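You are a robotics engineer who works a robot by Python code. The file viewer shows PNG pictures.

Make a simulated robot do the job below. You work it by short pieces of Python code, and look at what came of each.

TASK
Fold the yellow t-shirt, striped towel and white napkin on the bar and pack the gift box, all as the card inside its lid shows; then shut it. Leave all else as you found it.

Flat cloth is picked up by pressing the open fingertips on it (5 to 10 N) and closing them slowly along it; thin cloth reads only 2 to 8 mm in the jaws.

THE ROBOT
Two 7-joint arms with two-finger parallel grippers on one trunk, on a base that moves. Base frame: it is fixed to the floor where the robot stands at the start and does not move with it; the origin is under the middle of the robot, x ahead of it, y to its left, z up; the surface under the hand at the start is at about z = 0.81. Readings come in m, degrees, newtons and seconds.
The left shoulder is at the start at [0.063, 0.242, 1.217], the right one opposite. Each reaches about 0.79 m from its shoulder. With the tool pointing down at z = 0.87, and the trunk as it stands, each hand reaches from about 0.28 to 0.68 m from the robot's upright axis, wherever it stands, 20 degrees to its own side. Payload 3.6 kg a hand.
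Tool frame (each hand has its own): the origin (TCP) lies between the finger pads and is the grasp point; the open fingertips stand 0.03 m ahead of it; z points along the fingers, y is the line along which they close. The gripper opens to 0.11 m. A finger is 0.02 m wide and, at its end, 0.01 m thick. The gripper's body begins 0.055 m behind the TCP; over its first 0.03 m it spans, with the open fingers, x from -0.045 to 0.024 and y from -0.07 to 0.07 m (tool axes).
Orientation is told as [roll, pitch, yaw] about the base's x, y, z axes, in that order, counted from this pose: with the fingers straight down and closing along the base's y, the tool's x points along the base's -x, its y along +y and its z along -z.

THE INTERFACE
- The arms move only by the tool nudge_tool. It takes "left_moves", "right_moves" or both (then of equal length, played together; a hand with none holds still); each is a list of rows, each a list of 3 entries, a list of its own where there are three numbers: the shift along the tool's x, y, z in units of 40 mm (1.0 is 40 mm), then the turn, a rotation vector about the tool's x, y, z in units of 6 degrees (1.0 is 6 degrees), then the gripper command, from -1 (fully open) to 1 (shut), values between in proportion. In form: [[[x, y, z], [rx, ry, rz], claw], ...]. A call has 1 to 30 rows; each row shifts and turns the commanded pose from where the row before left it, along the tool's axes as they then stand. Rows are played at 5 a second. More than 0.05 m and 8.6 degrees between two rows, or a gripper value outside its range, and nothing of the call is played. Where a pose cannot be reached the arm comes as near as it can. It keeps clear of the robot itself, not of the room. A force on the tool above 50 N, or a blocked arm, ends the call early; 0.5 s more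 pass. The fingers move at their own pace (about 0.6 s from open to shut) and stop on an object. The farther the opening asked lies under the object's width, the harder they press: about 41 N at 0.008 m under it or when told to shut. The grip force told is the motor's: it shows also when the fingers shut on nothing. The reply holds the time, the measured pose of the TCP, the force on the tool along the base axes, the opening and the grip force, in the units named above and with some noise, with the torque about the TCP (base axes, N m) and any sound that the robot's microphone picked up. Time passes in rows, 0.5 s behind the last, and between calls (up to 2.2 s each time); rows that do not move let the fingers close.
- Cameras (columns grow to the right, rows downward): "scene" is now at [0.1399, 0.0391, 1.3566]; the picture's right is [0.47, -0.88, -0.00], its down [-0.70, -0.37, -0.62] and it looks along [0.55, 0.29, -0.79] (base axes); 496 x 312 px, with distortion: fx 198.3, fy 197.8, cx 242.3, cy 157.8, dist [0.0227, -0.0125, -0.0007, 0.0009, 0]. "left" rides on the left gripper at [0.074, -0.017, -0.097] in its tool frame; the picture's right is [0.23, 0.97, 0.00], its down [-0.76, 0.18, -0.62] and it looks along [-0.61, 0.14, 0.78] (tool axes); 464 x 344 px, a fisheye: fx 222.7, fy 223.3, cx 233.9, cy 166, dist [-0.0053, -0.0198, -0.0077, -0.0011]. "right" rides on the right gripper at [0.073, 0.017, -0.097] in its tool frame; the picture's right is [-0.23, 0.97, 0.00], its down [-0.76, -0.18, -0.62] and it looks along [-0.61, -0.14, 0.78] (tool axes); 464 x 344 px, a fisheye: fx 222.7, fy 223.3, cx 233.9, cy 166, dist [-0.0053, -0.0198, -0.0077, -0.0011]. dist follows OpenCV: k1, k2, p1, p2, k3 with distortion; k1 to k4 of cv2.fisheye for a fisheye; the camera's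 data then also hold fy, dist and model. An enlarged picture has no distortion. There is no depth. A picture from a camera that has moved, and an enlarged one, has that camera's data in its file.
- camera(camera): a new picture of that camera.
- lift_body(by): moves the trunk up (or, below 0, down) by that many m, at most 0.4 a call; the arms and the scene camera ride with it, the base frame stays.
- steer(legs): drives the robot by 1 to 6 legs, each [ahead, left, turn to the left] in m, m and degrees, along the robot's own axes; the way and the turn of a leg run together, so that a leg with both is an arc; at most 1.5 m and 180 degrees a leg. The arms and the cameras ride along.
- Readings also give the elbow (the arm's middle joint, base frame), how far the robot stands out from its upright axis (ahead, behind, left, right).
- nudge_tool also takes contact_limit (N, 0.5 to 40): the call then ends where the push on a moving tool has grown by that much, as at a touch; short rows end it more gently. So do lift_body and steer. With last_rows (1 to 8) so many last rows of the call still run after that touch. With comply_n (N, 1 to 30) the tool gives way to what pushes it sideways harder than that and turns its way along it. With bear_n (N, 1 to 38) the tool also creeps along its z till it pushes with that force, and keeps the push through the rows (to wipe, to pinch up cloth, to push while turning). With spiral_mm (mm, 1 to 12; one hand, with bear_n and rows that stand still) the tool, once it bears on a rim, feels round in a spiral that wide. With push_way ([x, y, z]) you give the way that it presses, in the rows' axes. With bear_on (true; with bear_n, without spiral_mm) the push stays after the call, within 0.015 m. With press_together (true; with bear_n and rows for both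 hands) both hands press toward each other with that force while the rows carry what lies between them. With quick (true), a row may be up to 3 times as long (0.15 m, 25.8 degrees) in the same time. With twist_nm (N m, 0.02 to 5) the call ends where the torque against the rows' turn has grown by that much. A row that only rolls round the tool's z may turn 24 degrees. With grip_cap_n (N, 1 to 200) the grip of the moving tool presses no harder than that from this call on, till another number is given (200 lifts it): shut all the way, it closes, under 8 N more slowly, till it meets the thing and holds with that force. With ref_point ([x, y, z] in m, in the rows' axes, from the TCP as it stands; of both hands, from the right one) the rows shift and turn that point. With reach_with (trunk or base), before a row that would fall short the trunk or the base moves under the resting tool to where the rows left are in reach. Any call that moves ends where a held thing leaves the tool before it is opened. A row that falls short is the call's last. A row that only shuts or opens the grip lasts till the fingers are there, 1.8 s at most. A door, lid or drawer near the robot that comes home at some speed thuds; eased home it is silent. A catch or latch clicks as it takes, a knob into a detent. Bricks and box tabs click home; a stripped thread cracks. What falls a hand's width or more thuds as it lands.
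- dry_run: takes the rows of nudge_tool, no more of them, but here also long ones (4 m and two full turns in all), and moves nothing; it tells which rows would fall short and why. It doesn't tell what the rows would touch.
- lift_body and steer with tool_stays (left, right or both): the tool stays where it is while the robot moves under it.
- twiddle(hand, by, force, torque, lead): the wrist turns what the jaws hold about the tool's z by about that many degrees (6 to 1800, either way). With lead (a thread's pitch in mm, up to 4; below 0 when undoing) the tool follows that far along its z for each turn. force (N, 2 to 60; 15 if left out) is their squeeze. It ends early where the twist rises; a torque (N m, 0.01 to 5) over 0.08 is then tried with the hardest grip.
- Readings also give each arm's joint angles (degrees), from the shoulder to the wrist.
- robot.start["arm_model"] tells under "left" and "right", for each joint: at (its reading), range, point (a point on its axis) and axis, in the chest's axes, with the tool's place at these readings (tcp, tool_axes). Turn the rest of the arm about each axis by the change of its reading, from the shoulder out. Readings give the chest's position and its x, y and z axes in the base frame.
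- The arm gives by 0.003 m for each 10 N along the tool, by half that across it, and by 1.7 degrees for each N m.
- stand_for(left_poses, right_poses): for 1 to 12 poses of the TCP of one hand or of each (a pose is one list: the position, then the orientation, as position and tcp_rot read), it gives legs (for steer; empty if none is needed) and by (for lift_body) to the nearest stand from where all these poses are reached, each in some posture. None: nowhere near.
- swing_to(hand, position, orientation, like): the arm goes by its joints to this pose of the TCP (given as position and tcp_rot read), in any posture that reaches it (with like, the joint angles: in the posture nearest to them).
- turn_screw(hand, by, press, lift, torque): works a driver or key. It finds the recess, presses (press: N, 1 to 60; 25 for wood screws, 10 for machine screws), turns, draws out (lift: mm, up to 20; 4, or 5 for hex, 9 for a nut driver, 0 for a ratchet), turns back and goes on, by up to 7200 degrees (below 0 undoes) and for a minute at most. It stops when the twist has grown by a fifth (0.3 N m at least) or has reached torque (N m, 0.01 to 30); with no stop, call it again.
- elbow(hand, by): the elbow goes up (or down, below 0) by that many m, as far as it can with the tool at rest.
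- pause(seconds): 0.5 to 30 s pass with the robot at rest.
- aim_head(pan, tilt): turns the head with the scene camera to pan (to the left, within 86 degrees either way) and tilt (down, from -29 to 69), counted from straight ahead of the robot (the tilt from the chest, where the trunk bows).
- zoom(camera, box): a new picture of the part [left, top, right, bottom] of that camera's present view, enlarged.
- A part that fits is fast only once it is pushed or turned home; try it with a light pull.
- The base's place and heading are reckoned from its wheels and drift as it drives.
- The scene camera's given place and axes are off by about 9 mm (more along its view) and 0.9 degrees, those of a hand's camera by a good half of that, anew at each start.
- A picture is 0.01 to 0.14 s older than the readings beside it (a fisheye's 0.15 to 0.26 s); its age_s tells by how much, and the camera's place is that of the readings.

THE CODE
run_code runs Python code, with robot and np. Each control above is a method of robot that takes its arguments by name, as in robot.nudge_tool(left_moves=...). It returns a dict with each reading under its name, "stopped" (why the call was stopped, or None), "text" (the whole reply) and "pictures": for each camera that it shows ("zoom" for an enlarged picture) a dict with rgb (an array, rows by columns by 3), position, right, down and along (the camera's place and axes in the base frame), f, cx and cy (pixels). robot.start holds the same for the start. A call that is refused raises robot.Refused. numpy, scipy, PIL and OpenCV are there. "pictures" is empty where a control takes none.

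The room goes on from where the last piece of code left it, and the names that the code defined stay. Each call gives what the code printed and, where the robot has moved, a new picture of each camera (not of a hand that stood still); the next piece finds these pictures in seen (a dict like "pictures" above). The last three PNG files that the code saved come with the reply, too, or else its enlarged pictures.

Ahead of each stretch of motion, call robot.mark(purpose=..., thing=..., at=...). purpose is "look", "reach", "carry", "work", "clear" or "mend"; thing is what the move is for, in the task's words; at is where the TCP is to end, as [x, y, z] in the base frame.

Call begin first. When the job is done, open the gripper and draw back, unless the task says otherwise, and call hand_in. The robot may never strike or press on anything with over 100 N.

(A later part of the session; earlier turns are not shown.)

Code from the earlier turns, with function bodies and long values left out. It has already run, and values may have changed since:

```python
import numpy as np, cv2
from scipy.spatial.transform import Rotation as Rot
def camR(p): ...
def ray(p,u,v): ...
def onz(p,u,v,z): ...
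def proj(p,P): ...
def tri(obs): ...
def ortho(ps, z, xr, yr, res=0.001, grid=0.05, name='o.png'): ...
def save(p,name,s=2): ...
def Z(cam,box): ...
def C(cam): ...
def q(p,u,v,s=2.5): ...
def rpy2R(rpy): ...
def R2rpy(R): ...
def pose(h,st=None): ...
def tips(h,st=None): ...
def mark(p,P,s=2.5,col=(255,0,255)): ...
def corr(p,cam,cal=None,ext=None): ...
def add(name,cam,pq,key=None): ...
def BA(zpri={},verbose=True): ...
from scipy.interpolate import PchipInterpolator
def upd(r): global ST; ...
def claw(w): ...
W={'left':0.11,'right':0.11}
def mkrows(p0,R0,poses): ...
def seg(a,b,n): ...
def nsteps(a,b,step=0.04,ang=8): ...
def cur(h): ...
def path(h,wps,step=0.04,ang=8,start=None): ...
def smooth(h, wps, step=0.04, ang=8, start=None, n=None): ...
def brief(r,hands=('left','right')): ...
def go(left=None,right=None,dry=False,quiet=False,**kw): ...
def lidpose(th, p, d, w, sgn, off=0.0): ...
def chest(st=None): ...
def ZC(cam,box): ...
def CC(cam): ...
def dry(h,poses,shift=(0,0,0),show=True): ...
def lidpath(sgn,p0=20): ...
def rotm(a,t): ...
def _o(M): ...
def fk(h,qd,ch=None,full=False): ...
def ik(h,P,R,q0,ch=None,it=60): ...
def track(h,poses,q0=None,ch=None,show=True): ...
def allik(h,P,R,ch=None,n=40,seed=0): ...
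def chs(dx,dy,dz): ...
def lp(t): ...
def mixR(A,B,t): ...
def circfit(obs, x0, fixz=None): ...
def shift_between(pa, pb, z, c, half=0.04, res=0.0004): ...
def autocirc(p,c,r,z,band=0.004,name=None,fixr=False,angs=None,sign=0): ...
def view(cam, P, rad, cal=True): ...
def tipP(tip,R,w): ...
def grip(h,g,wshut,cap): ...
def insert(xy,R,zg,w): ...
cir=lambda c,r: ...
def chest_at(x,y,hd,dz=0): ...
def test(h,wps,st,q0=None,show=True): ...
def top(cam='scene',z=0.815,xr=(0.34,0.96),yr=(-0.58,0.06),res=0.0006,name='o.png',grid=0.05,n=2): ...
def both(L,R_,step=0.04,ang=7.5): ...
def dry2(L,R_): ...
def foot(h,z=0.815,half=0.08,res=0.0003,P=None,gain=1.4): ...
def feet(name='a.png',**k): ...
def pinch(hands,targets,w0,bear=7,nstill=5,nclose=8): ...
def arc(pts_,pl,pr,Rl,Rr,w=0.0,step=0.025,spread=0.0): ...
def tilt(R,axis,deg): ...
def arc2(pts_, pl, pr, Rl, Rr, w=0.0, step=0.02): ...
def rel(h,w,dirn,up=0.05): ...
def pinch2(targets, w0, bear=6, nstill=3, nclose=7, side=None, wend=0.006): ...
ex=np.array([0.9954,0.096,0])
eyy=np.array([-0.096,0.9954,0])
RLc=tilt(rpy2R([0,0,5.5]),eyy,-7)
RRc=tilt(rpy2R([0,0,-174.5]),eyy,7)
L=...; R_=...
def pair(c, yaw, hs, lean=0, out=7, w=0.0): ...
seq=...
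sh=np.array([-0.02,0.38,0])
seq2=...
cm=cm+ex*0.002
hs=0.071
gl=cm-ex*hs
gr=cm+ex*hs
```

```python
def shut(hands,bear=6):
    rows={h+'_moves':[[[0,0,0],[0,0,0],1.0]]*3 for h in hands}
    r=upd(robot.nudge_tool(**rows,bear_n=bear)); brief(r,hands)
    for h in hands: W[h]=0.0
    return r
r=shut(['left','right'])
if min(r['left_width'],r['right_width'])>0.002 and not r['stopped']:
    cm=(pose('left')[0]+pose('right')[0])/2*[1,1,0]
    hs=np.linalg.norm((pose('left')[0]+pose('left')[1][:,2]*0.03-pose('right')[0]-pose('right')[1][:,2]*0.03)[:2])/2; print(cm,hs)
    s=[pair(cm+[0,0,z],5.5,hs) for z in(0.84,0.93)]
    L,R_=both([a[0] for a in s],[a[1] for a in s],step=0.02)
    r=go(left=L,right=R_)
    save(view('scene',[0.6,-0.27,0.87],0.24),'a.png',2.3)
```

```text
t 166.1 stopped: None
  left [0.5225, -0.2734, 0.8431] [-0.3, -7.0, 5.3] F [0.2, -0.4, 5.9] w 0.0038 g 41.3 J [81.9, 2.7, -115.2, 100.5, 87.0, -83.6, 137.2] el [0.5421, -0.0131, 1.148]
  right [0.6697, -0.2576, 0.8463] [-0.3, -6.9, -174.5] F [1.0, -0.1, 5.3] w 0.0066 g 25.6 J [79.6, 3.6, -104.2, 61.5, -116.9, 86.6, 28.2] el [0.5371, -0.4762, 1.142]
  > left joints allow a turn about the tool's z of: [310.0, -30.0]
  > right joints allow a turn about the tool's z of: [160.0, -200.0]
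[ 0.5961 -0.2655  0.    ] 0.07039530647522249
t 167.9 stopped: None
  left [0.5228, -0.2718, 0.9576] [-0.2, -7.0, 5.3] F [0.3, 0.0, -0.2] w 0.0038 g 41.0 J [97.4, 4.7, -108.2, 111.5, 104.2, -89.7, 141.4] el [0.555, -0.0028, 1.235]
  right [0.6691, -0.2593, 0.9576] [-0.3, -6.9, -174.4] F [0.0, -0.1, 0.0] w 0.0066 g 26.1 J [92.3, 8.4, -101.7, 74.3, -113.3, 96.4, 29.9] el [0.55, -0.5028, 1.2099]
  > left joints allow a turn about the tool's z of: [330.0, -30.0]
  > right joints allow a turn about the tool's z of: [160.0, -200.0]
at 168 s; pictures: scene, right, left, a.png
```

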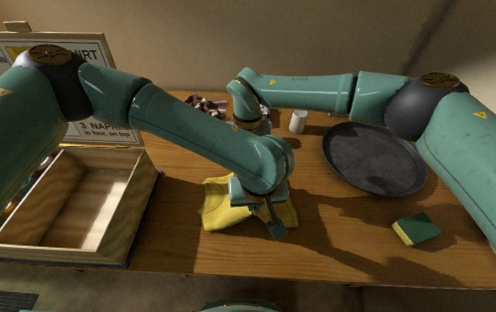

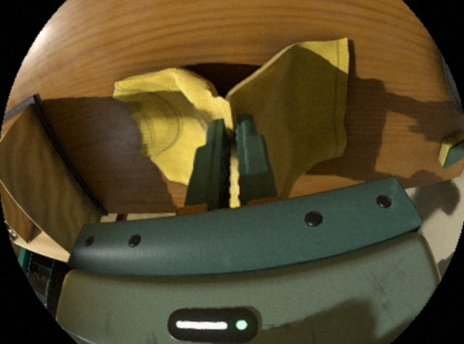

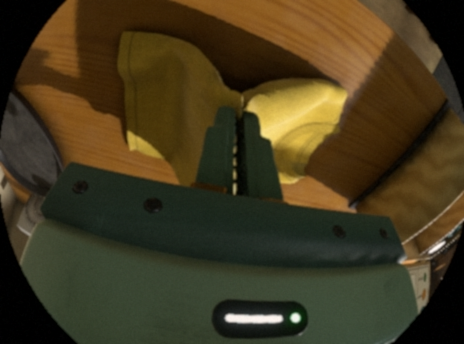

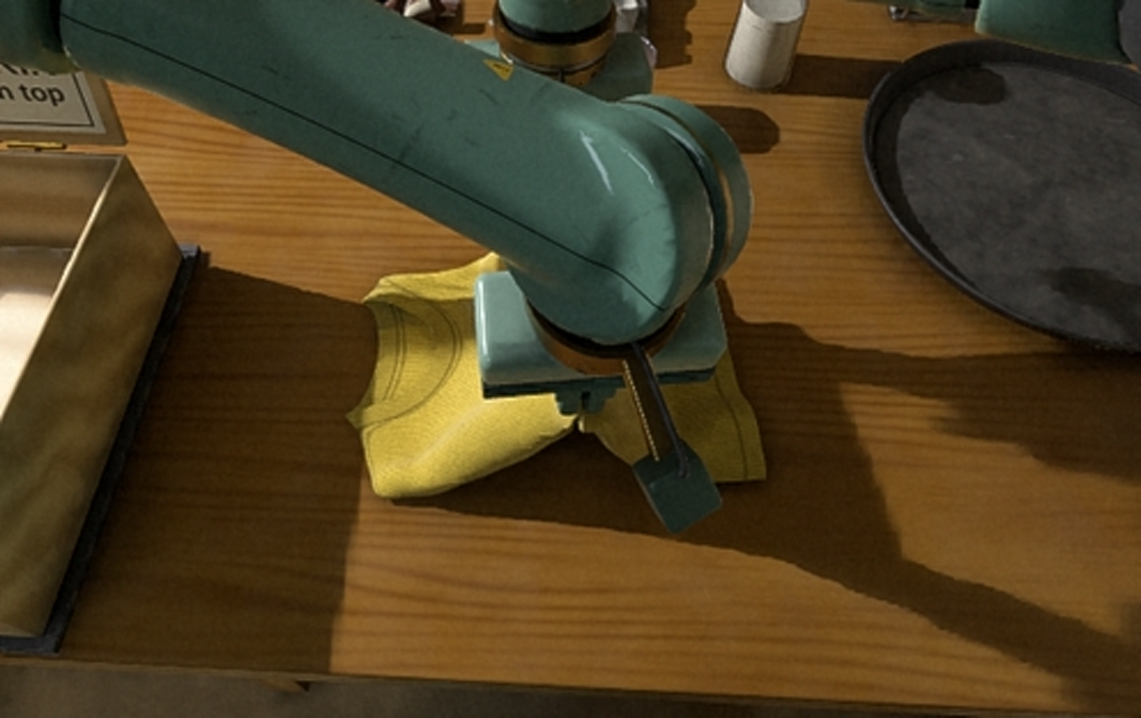

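```python
s=[pair(cm+[0,0,1.05],5.5,hs),pair([0.59,-0.25,1.11],-35,hs),pair([0.58,-0.24,1.17],-93,hs)]
L,R_=both([a[0] for a in s],[a[1] for a in s],step=0.025,ang=6)
# keep the hands' distance true along the way
def pairpath(keys,hs,n,w=0.0,out=7):
    K=np.array([[*k[0],k[1],k[2]] for k in keys],float)
    d=np.r_[0,np.cumsum(np.maximum(np.linalg.norm(np.diff(K[:,:3],axis=0),axis=1)/0.025,np.abs(np.diff(K[:,3:],axis=0)).max(1)/6))]
    F=PchipInterpolator(d,K); n=n or int(np.ceil(d[-1]))
    S=[pair(x[:3],x[3],hs,x[4],out,w) for x in F(np.linspace(0,d[-1],n+1)[1:])]
    return [a[0] for a in S],[a[1] for a in S]
L,R_=pairpath([(cm+[0,0,0.93],5.5,0),(cm+[0,0,1.05],5.5,0),([0.59,-0.25,1.11],-35,0),([0.58,-0.24,1.17],-93,0)],hs,None)
t=dry2(L,R_)
if 'every' in t:
    robot.mark(purpose='carry',thing='yellow t-shirt',at=[0.48,0.235,0.895])
    r=go(left=L,right=R_)
    save(view('scene',[0.58,-0.24,1.06],0.17),'a.png',2.3)
```

```text
every row is in reach
t 172.9 stopped: None
  left [0.5831, -0.1669, 1.2001] [0.0, -6.9, -92.7] F [0.2, 0.4, -0.5] w 0.0035 g 41.0 J [103.0, 27.7, -69.5, 107.8, 152.2, -130.2, 39.0] el [0.5279, 0.1189, 1.2819]
  right [0.5772, -0.3138, 1.1997] [-0.1, -6.6, 87.2] F [0.3, -0.2, 0.0] w 0.0063 g 24.6 J [109.7, 28.3, -77.3, 108.7, -112.6, 120.1, 135.4] el [0.516, -0.6081, 1.311]
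  > left joints allow a turn about the tool's z of: [230.0, -180.0]
  > right joints allow a turn about the tool's z of: [60.0, -310.0]
at 173 s; pictures: scene, right, left, a.png
```

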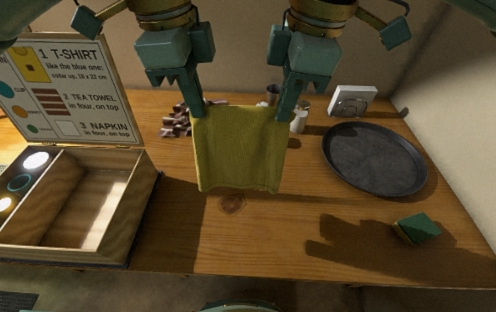

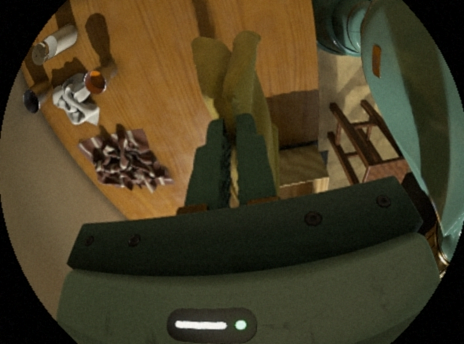

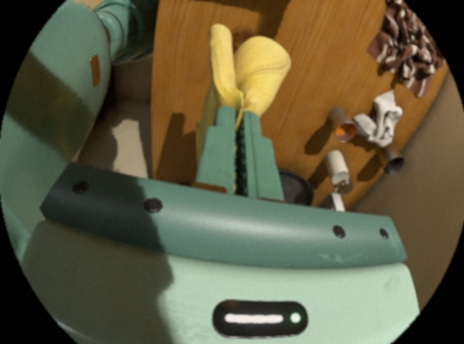

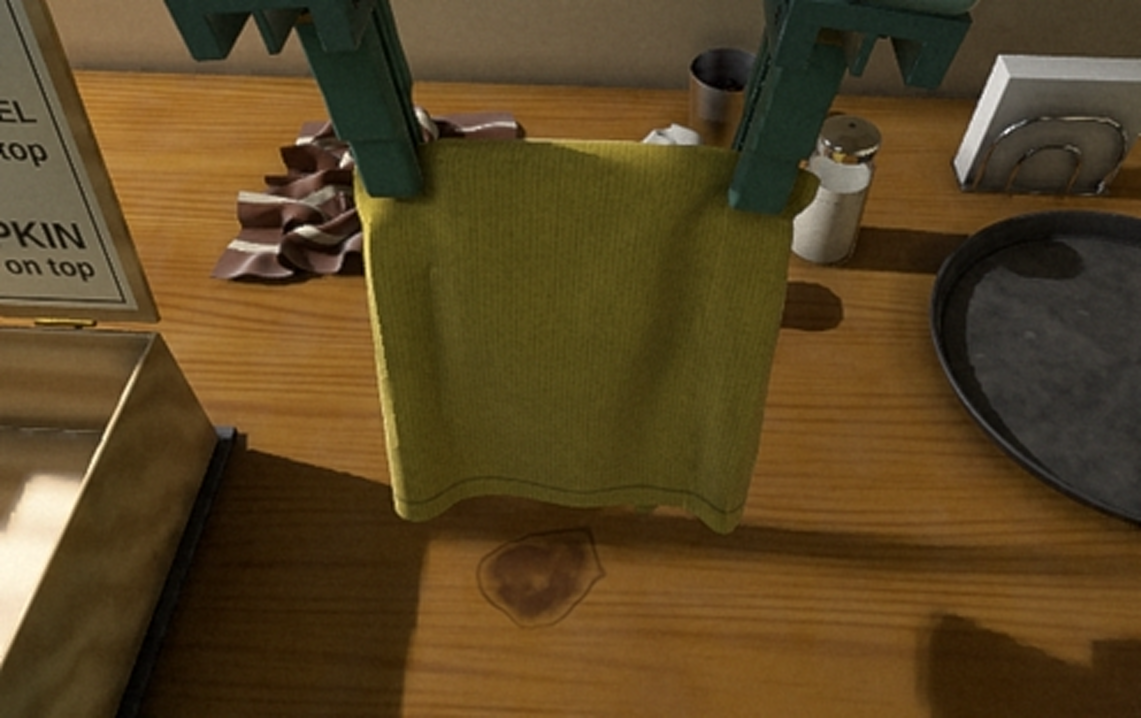

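```python
sc=CC('scene'); lc=CC('left'); rc=CC('right')
print(tri([(sc,201,192),(lc,218,24)]),tri([(sc,277,193),(rc,247,31)]))
r=upd(robot.steer(legs=[[-0.012,0.385,0]])); brief(r); print(r['robot x, y, heading'])
sc=CC('scene'); save(sc,'a.png',2.5)
```

```text
(array([ 0.5475, -0.1473,  0.9607]), [0.001, 0.001]) (array([ 0.5451, -0.3272,  0.9652]), [0.0016, 0.0016])
t 177.0 stopped: None
  left [0.5765, 0.2033, 1.1997] [-0.1, -6.8, -93.3] F [0.1, 0.2, -0.6] w 0.0035 g 40.9 J [103.0, 27.6, -69.5, 107.7, 152.2, -130.4, 38.7] el [0.5231, 0.491, 1.282]
  right [0.5702, 0.0566, 1.1993] [0.1, -6.8, 86.8] F [0.0, 0.0, -0.6] w 0.0063 g 24.3 J [109.6, 28.4, -77.2, 108.6, -112.6, 120.1, 135.5] el [0.5069, -0.236, 1.3099]
[0.1754, 0.1355, -0.4]
at 177 s; pictures: scene, right, left, a.png
```

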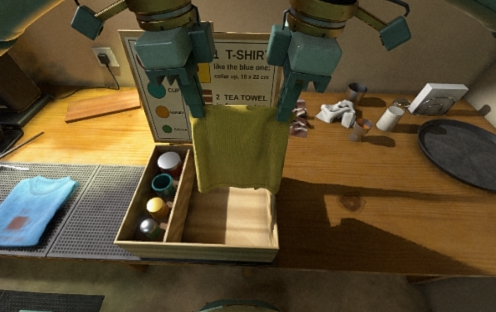

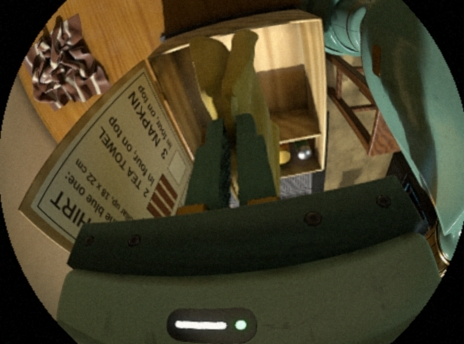

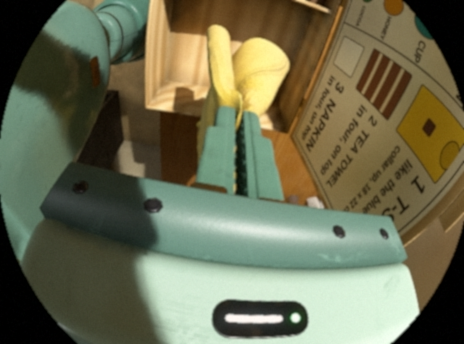

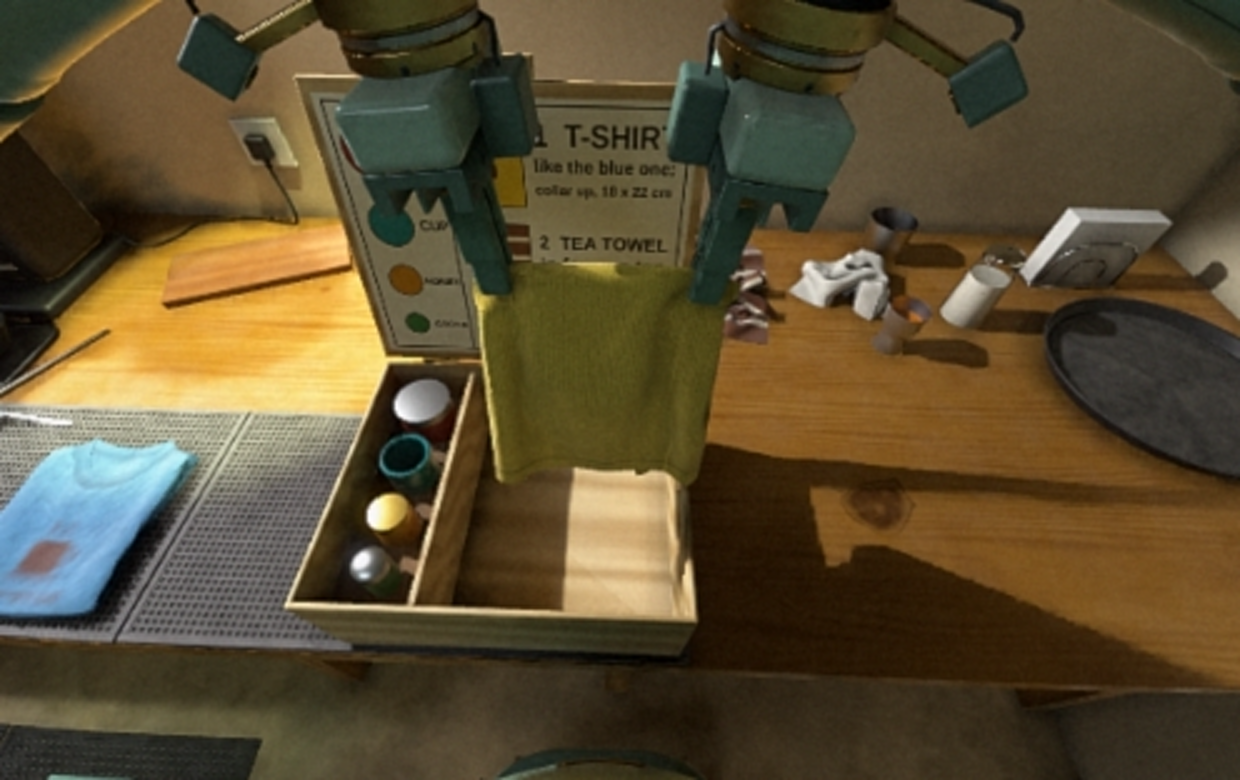

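```python
v=ZC('scene',[105,130,295,275]); save(v,'a.png',2.5)
v2=ZC('left',[130,0,345,150]); save(v2,'b.png',2.2)
v3=ZC('right',[140,0,345,180]); save(v3,'c.png',2.2)
```

```text
at 179 s; pictures: a.png, b.png, c.png
```

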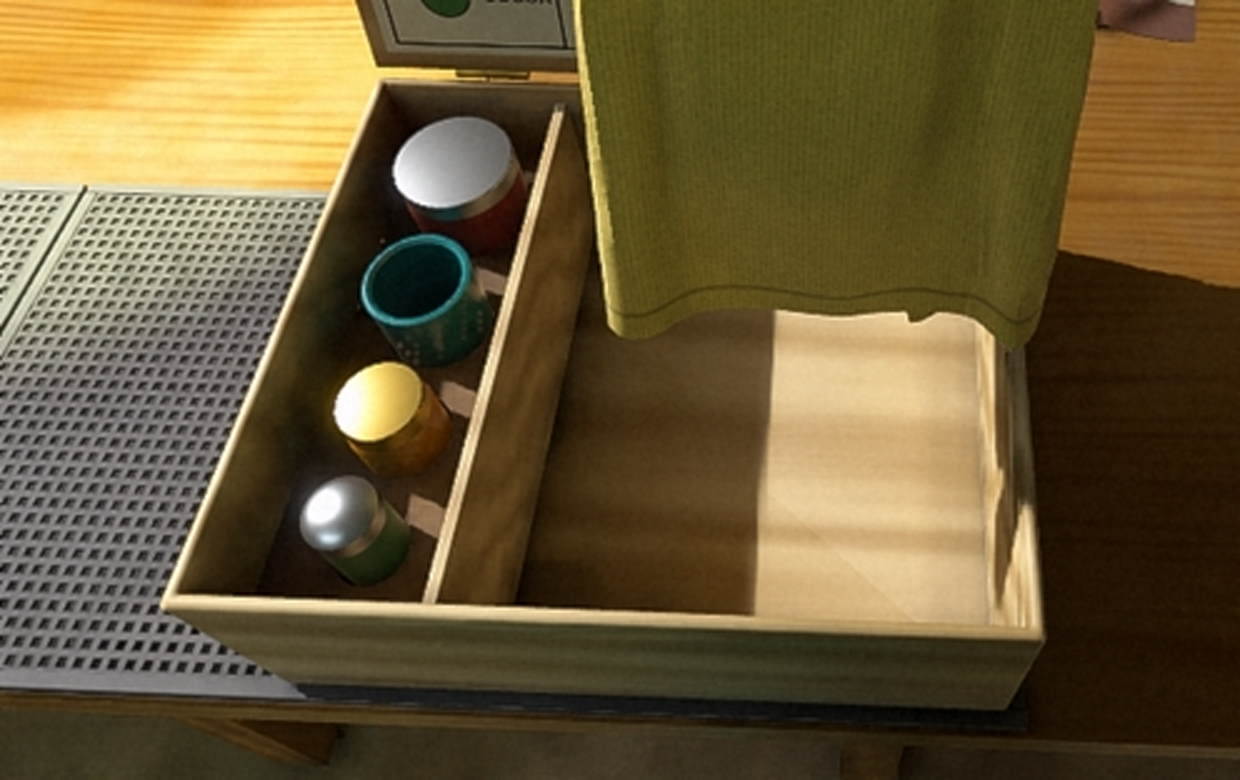

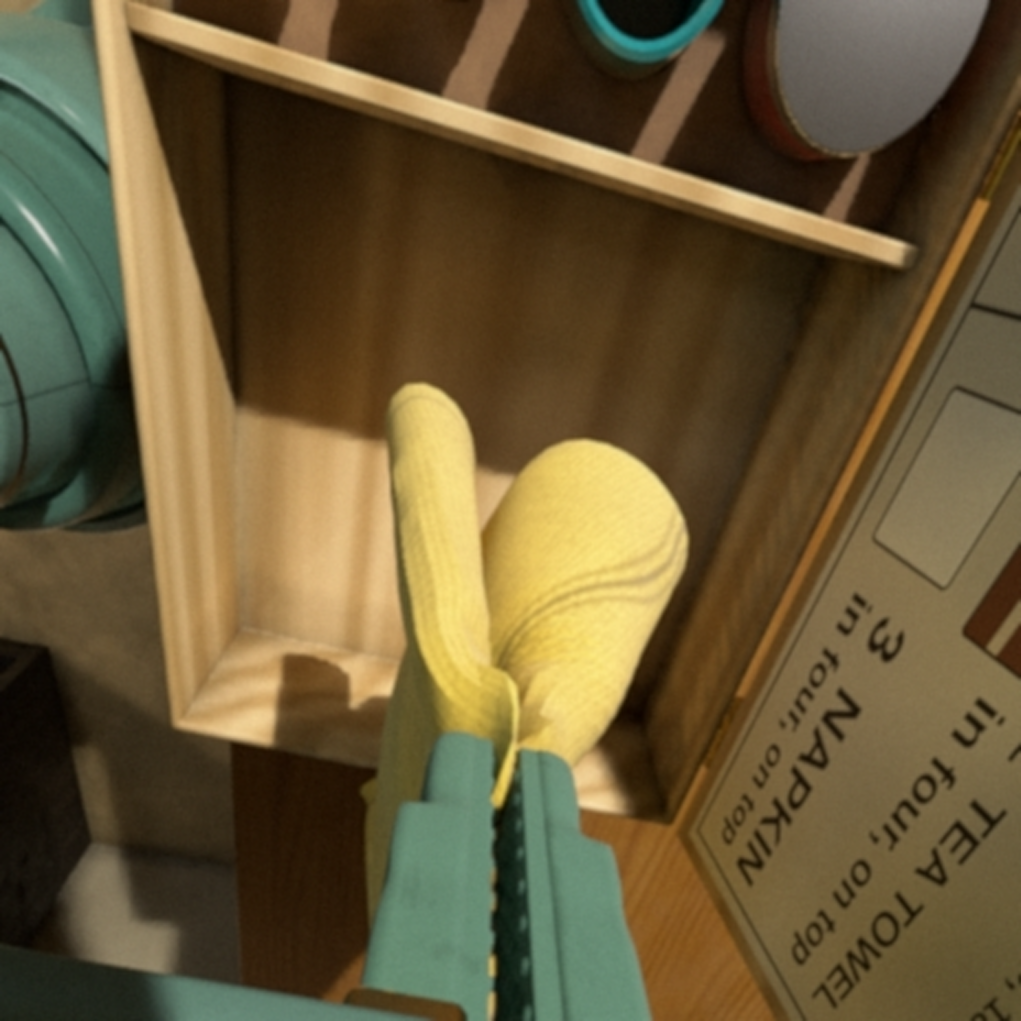

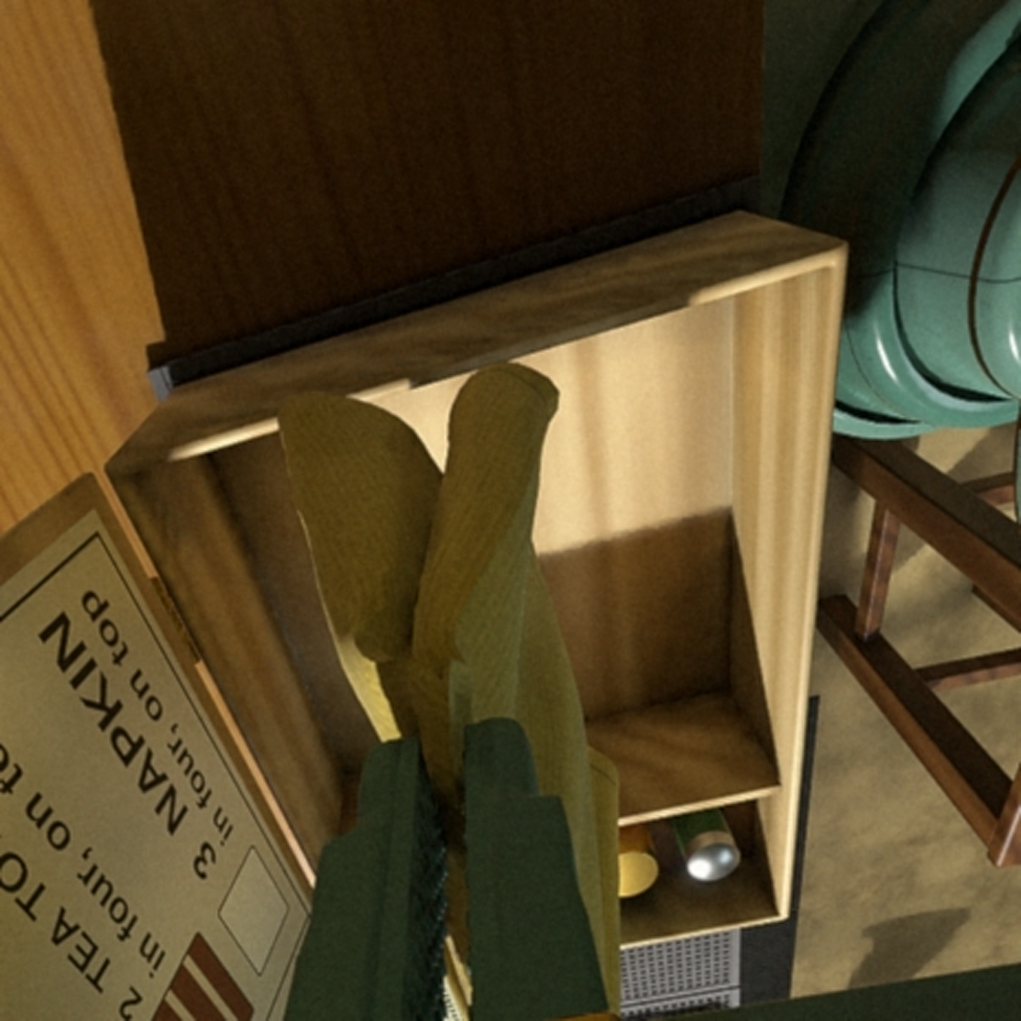

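```python
A=lambda u,w_:q(v,u,w_,2.5); B=lambda u,w_:q(v2,u,w_,2.2); Cc=lambda u,w_:q(v3,u,w_,2.2)
for k,o in dict(FR=[A(1046,640),B(172,727),Cc(848,243)],BR=[B(673,825),Cc(104,471)],FL=[A(162,607),Cc(790,921)],divB=[A(562,105),B(910,262)],divF=[B(130,28),Cc(779,789)],
   floorFR=[B(243,627),Cc(738,250)],hemL=[A(630,338),B(415,383)],hemR=[A(1015,346),Cc(515,363)]).items(): print(k,*tri(o))
print('floor',[onz(*B(243,627),z) for z in(0.82,0.825)],[onz(*Cc(727,690),z) for z in(0.82,0.825)])
print('collar half',onz(*B(688,545),0.98),onz(*B(583,438),0.98),onz(*Cc(280,410),0.98))
```

```text
FR [0.4188 0.0486 0.9384] [0.0013, 0.0015, 0.0014]
BR [0.7035 0.0396 0.9353] [0.0005, 0.0005]
FL [0.4313 0.3935 0.9431] [0.0006, 0.0006]
divB [0.7042 0.2855 0.9258] [0.0012, 0.0012]
divF [0.4352 0.2939 0.9286] [0.0003, 0.0003]
floorFR [0.4259 0.0588 0.8279] [0.0024, 0.0024]
hemL [0.537  0.2233 0.9616] [0.0031, 0.0031]
hemR [0.5372 0.0484 0.9554] [0.0017, 0.0017]
floor [array([0.426 , 0.0553, 0.82  ]), array([0.4275, 0.0577, 0.825 ])] [array([0.4345, 0.2927, 0.82  ]), array([0.4357, 0.2894, 0.825 ])]
collar half [0.6458 0.1978 0.98  ] [0.5971 0.2241 0.98  ] [0.6165 0.0326 0.98  ]
at 179 s; pictures: none, as the robot has not moved
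```

```python
def mid_now():
    a=pose('left');b=pose('right'); return (a[0]+a[1][:,2]*0.03+b[0]+b[1][:,2]*0.03)/2
c0=mid_now(); print(c0)
k1=[(c0,-93.2,0),([0.60,0.165,1.16],-92.3,5),([0.615,0.166,1.12],-92.3,9),([0.672,0.165,1.062],-92.3,14),([0.66,0.165,1.04],-92.3,16)]
k2=[([0.66,0.165,1.04],-92.3,16),([0.60,0.167,1.012],-92.3,16),([0.545,0.169,0.972],-92.3,12),([0.50,0.171,0.918],-92.3,5),([0.48,0.172,0.868],-92.3,0)]
L,R_=pairpath(k1,hs,12); L2,R2=pairpath(k2,hs,16)
t=dry2(L+L2,R_+R2)
if 'every' in t:
    r=go(left=L,right=R_)
    save(ZC('scene',[150,80,340,275]),'a.png',2.5)
    save(ZC('left',[130,0,345,150]),'b.png',1.8);save(ZC('right',[140,0,345,180]),'c.png',1.8)
```

```text
[0.5733 0.13   1.1697]
every row is in reach
t 182.2 stopped: None
  left [0.6546, 0.2406, 1.0684] [16.2, -6.8, -94.2] F [0.2, 0.1, -0.4] w 0.0035 g 40.2 J [72.6, 31.5, -58.8, 112.4, 109.3, -126.6, 21.0] el [0.4991, 0.513, 1.139]
  right [0.6486, 0.0922, 1.0688] [-16.2, -6.6, 89.7] F [-0.2, -0.1, 0.1] w 0.0059 g 24.1 J [96.6, 23.4, -88.1, 106.2, -135.2, 100.5, 143.1] el [0.527, -0.2099, 1.2399]
  > left joints allow a turn about the tool's z of: [210.0, -160.0]
  > right joints allow a turn about the tool's z of: [50.0, -330.0]
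at 183 s; pictures: scene, right, left, a.png, b.png, c.png
```

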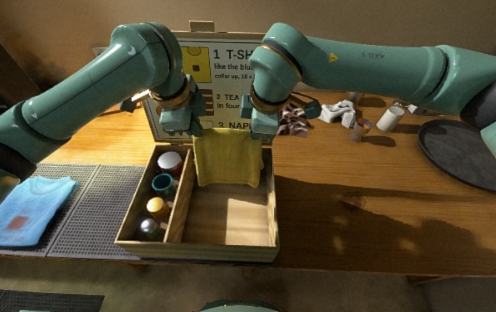

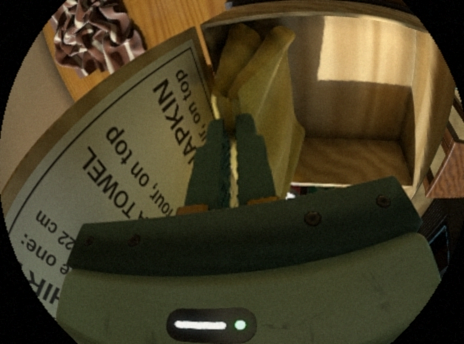

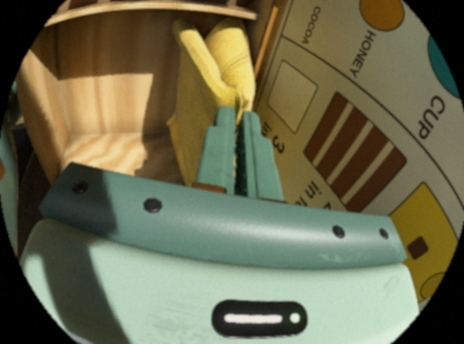

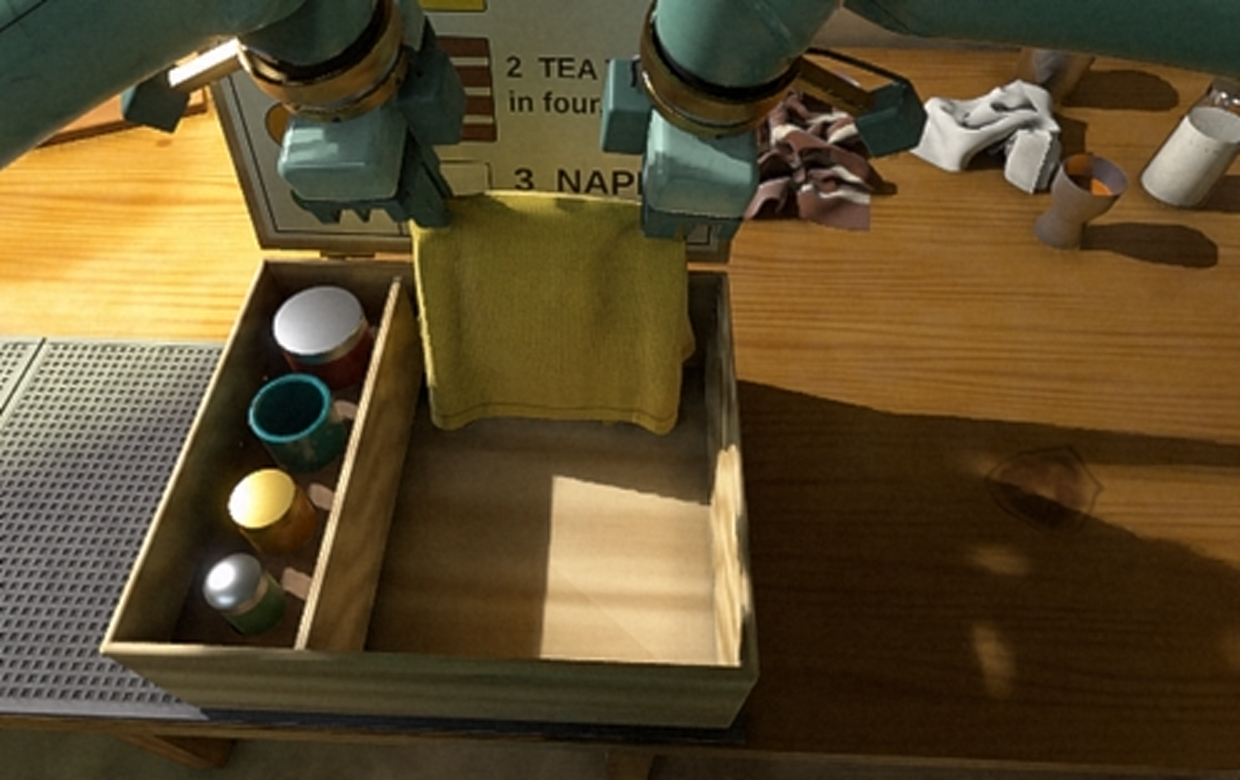

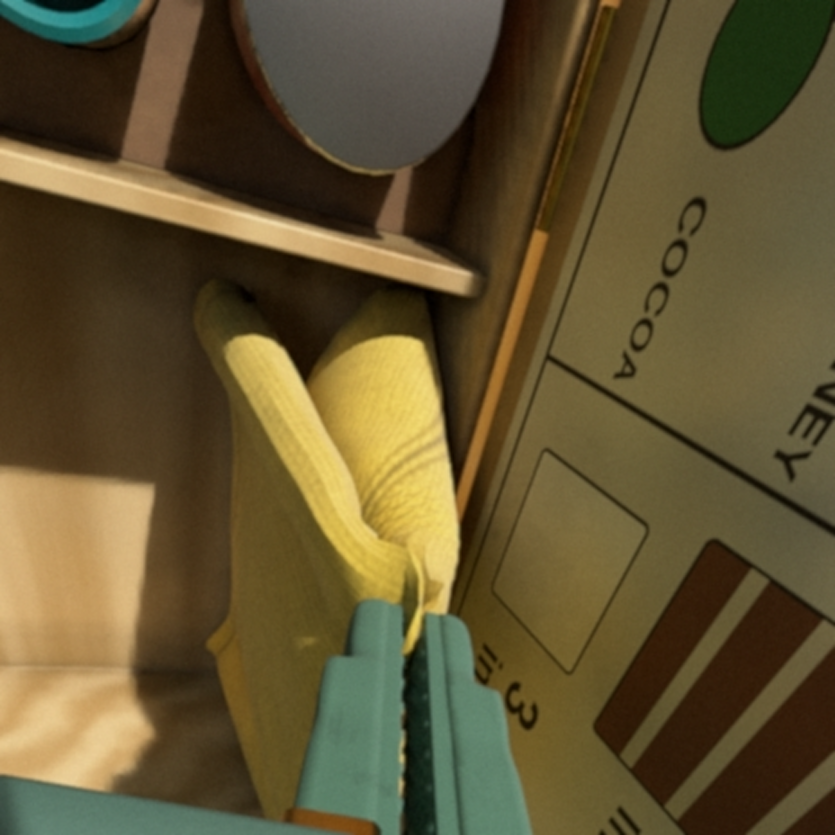

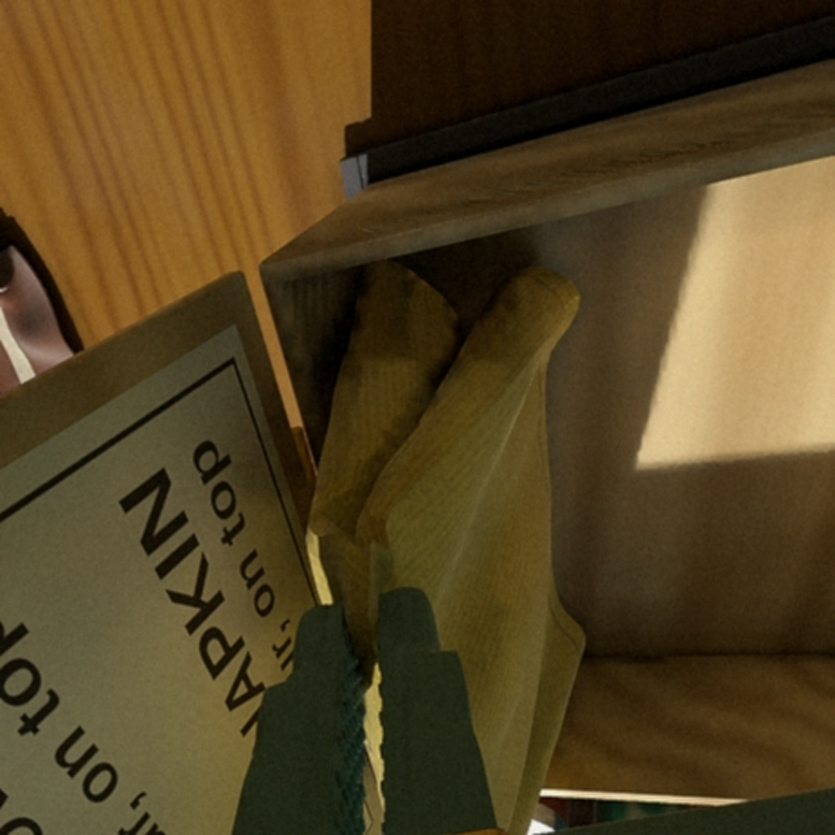

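```python
def hemcheck():
    a=CC('scene'); b=CC('left'); c=CC('right'); return a,b,c
v=ZC('scene',[150,80,340,275]);v2=ZC('left',[130,0,345,150]);v3=ZC('right',[140,0,345,180])
print(tri([q(v,445,430,2.5),q(v2,200,300,1.8)]),tri([q(v,662,434,2.5),q(v3,572,285,1.8)]))
c0=mid_now()
L,R_=pairpath([(c0,-92.3,16),([0.68,0.165,1.052],-92.3,20),([0.708,0.164,1.048],-92.3,22),([0.706,0.164,1.034],-92.3,22)],hs,6)
t=dry2(L,R_)
if 'every' in t:
    r=go(left=L,right=R_)
    v=ZC('scene',[150,80,340,275]);v2=ZC('left',[130,0,345,150]);v3=ZC('right',[140,0,345,180])
    save(v,'a.png',2.5);save(v2,'b.png',1.8);save(v3,'c.png',1.8)
```

```text
(array([0.6238, 0.2542, 0.8366]), [0.0014, 0.0014]) (array([0.622 , 0.0839, 0.8365]), [0.0008, 0.0008])
every row is in reach
t 184.6 stopped: None
  left [0.6983, 0.2387, 1.0613] [22.0, -6.3, -94.8] F [-0.1, 0.1, -0.3] w 0.0035 g 41.0 J [68.5, 27.8, -54.7, 106.2, 96.8, -123.5, 11.2] el [0.4989, 0.4951, 1.1201]
  right [0.6916, 0.0897, 1.0609] [-22.1, -6.5, 90.3] F [-0.6, -0.4, 0.4] w 0.0059 g 23.4 J [95.3, 22.4, -89.3, 100.6, -139.9, 95.6, 141.4] el [0.5281, -0.2049, 1.2342]
  > left joints allow a turn about the tool's z of: [180.0, -160.0]
  > right joints allow a turn about the tool's z of: [50.0, -330.0]
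at 185 s; pictures: scene, right, left, a.png, b.png, c.png
```

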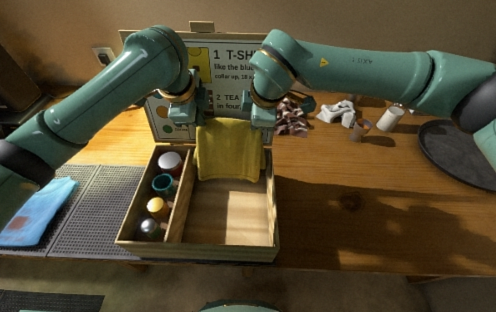

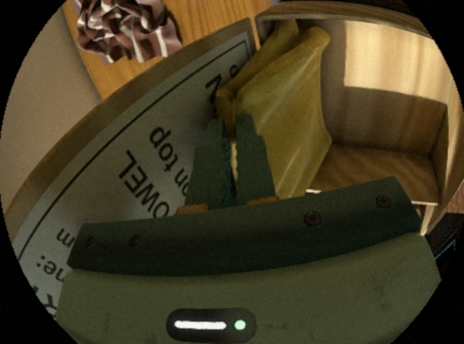

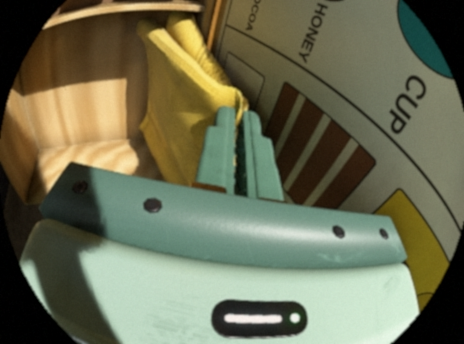

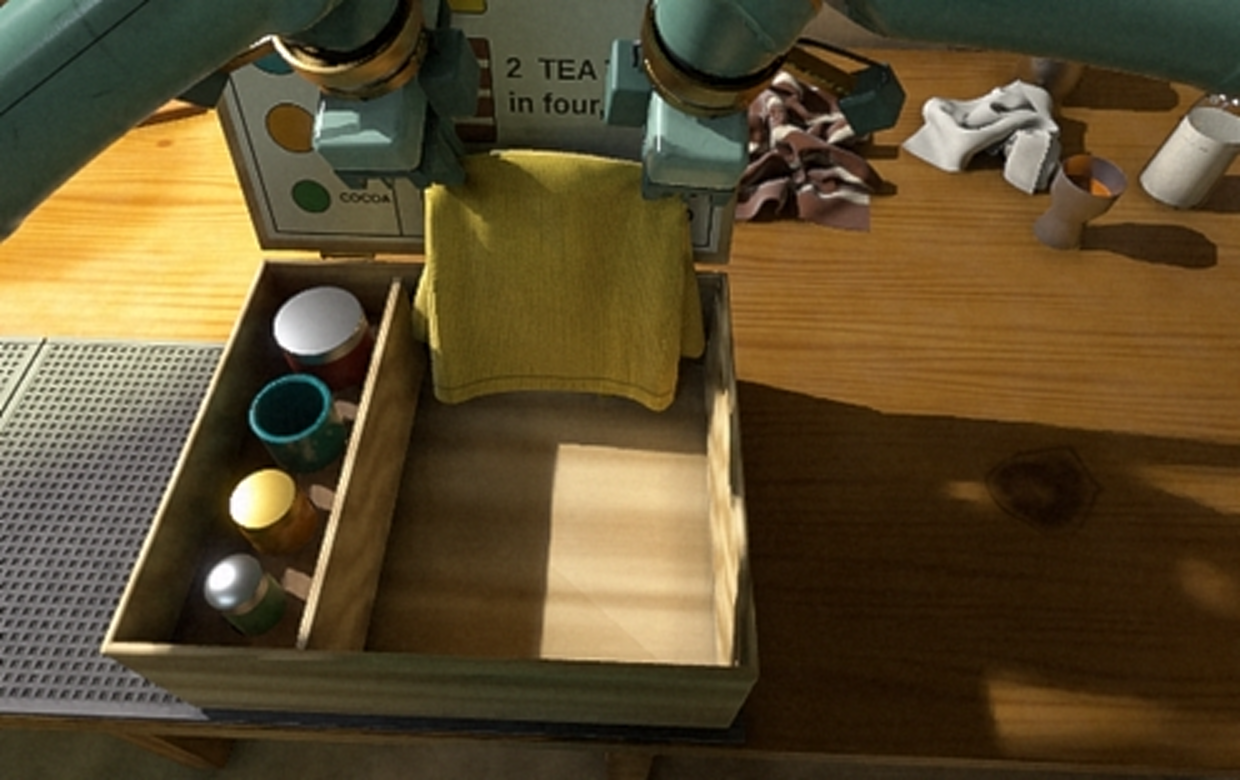

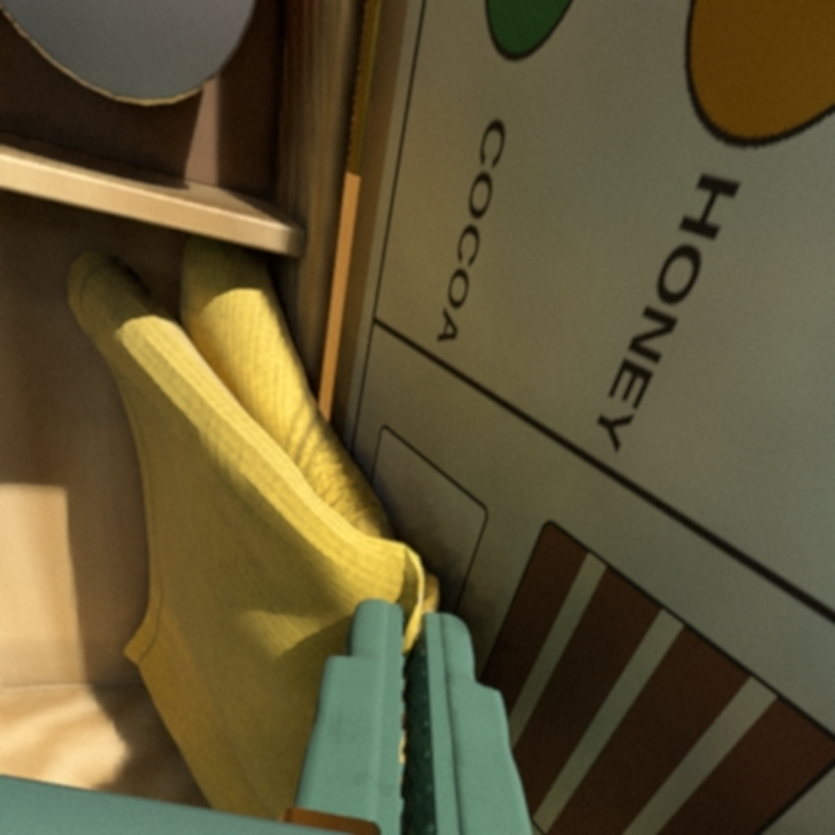

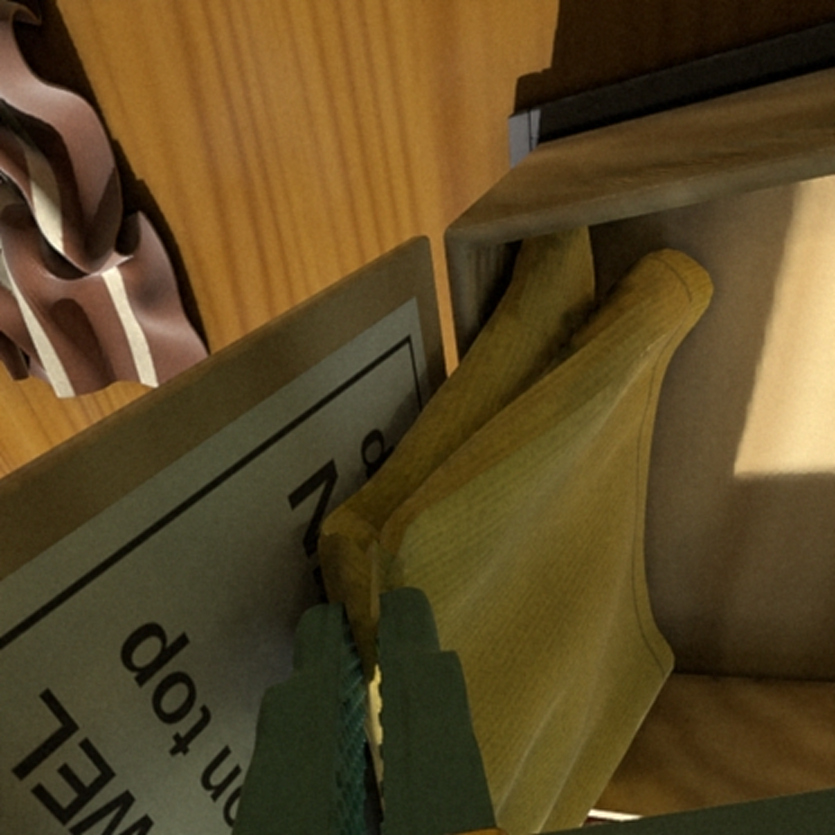

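```python
c0=mid_now()
L,R_=pairpath([(c0,-92.3,22),([0.675,0.165,1.026],-92.3,22),([0.635,0.166,1.026],-92.3,22),([0.59,0.167,1.015],-92.3,20),([0.54,0.169,0.982],-92.3,15),([0.50,0.171,0.93],-92.3,7),([0.478,0.172,0.87],-92.3,0)],hs,22)
t=dry2(L,R_)
if 'every' in t:
    r=go(left=L,right=R_,contact_limit=8)
    save(ZC('left',[130,0,400,200]),'b.png',1.8);save(ZC('right',[60,0,345,200]),'c.png',1.8)
```

```text
every row is in reach
t 198.8 stopped: None
  left [0.4801, 0.2458, 0.8999] [0.2, -7.4, -92.3] F [-0.1, 0.2, 0.1] w 0.0035 g 41.0 J [45.8, 39.2, -69.3, 130.7, 92.5, -116.9, 27.7] el [0.411, 0.548, 1.0442]
  right [0.4745, 0.0991, 0.9004] [-0.1, -7.0, 87.9] F [0.5, 0.4, 0.5] w 0.0059 g 23.1 J [73.0, 23.6, -98.3, 122.7, -148.1, 96.5, 163.8] el [0.5011, -0.211, 1.1171]
  > left joints allow a turn about the tool's z of: [200.0, -140.0]
  > right joints allow a turn about the tool's z of: [20.0, -360.0]
at 199 s; pictures: scene, right, left, b.png, c.png
```

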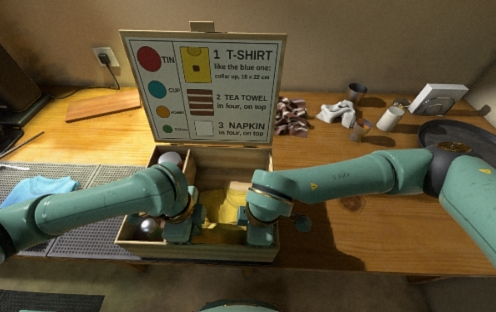

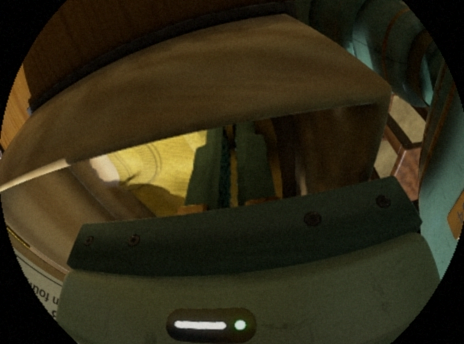

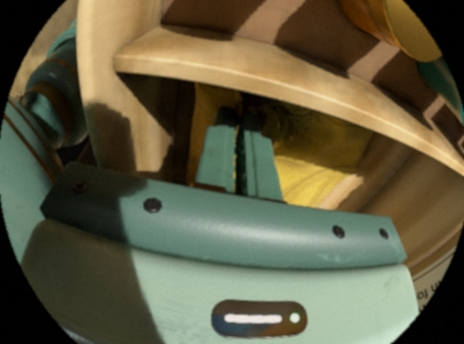

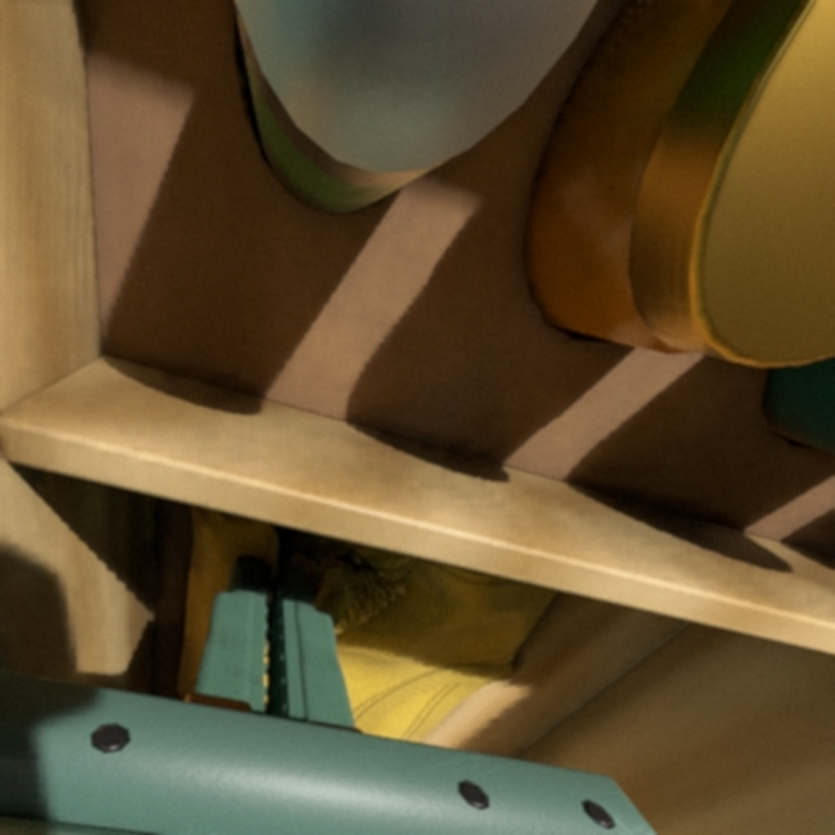

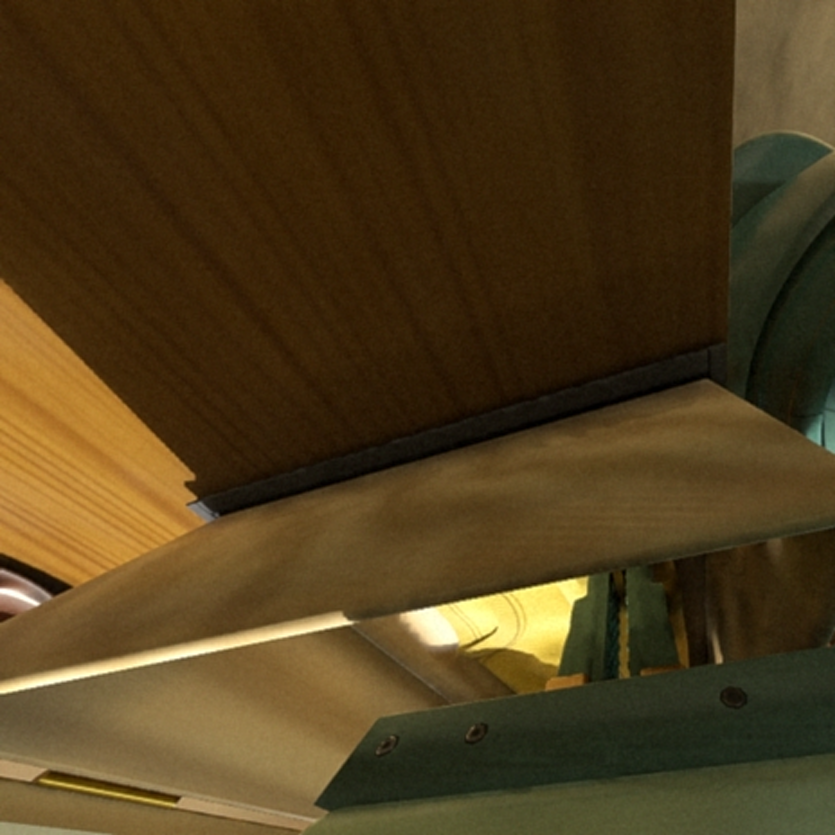

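```python
robot.mark(purpose='clear',thing='yellow t-shirt',at=[0.52,0.30,1.08])
pl,Rl_,_=cur('left');pr,Rr_,_=cur('right')
L=[(pl,Rl_,0.018)]*2+smooth('left',[(pl+[0,0,0.04],Rl_,0.018),(pl+[0.005,0.0,0.10],Rl_,0.02),(np.array([0.52,0.30,1.08]),rpy2R([0,0,-75]),0.04)],start=(pl,Rl_,0.018),n=9)
R_=[(pr,Rr_,0.02)]*2+smooth('right',[(pr+[0,0,0.04],Rr_,0.02),(pr+[0.005,0.0,0.10],Rr_,0.02),(np.array([0.52,0.0,1.08]),rpy2R([0,0,110]),0.04)],start=(pr,Rr_,0.02),n=9)
t=dry2(L,R_)
r=go(left=L,right=R_)
TS=top(name='a.png',z=0.85,xr=(0.40,0.74),yr=(0.0,0.34),res=0.0004,grid=0.02,n=1)
save(view('left',[0.56,0.17,0.85],0.15),'b.png',2);save(view('right',[0.56,0.17,0.85],0.15),'c.png',2)
```

```text
every row is in reach
t 202.1 stopped: None
  left [0.521, 0.2989, 1.0801] [0.0, 0.0, -75.2] F [0.1, 0.0, -0.2] w 0.0395 g 0.0 J [86.9, 46.3, -72.5, 132.4, 138.4, -128.1, 56.6] el [0.472, 0.5771, 1.2081]
  right [0.52, -0.0004, 1.0794] [0.2, -0.1, 109.7] F [0.1, -0.2, 0.2] w 0.0399 g 0.1 J [101.4, 39.4, -88.7, 129.0, -119.6, 111.0, 123.3] el [0.487, -0.288, 1.2618]
  > left joints allow a turn about the tool's z of: [250.0, -160.0]
  > right joints allow a turn about the tool's z of: [80.0, -300.0]
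at 202 s; pictures: scene, right, left, a.png, b.png, c.png
```

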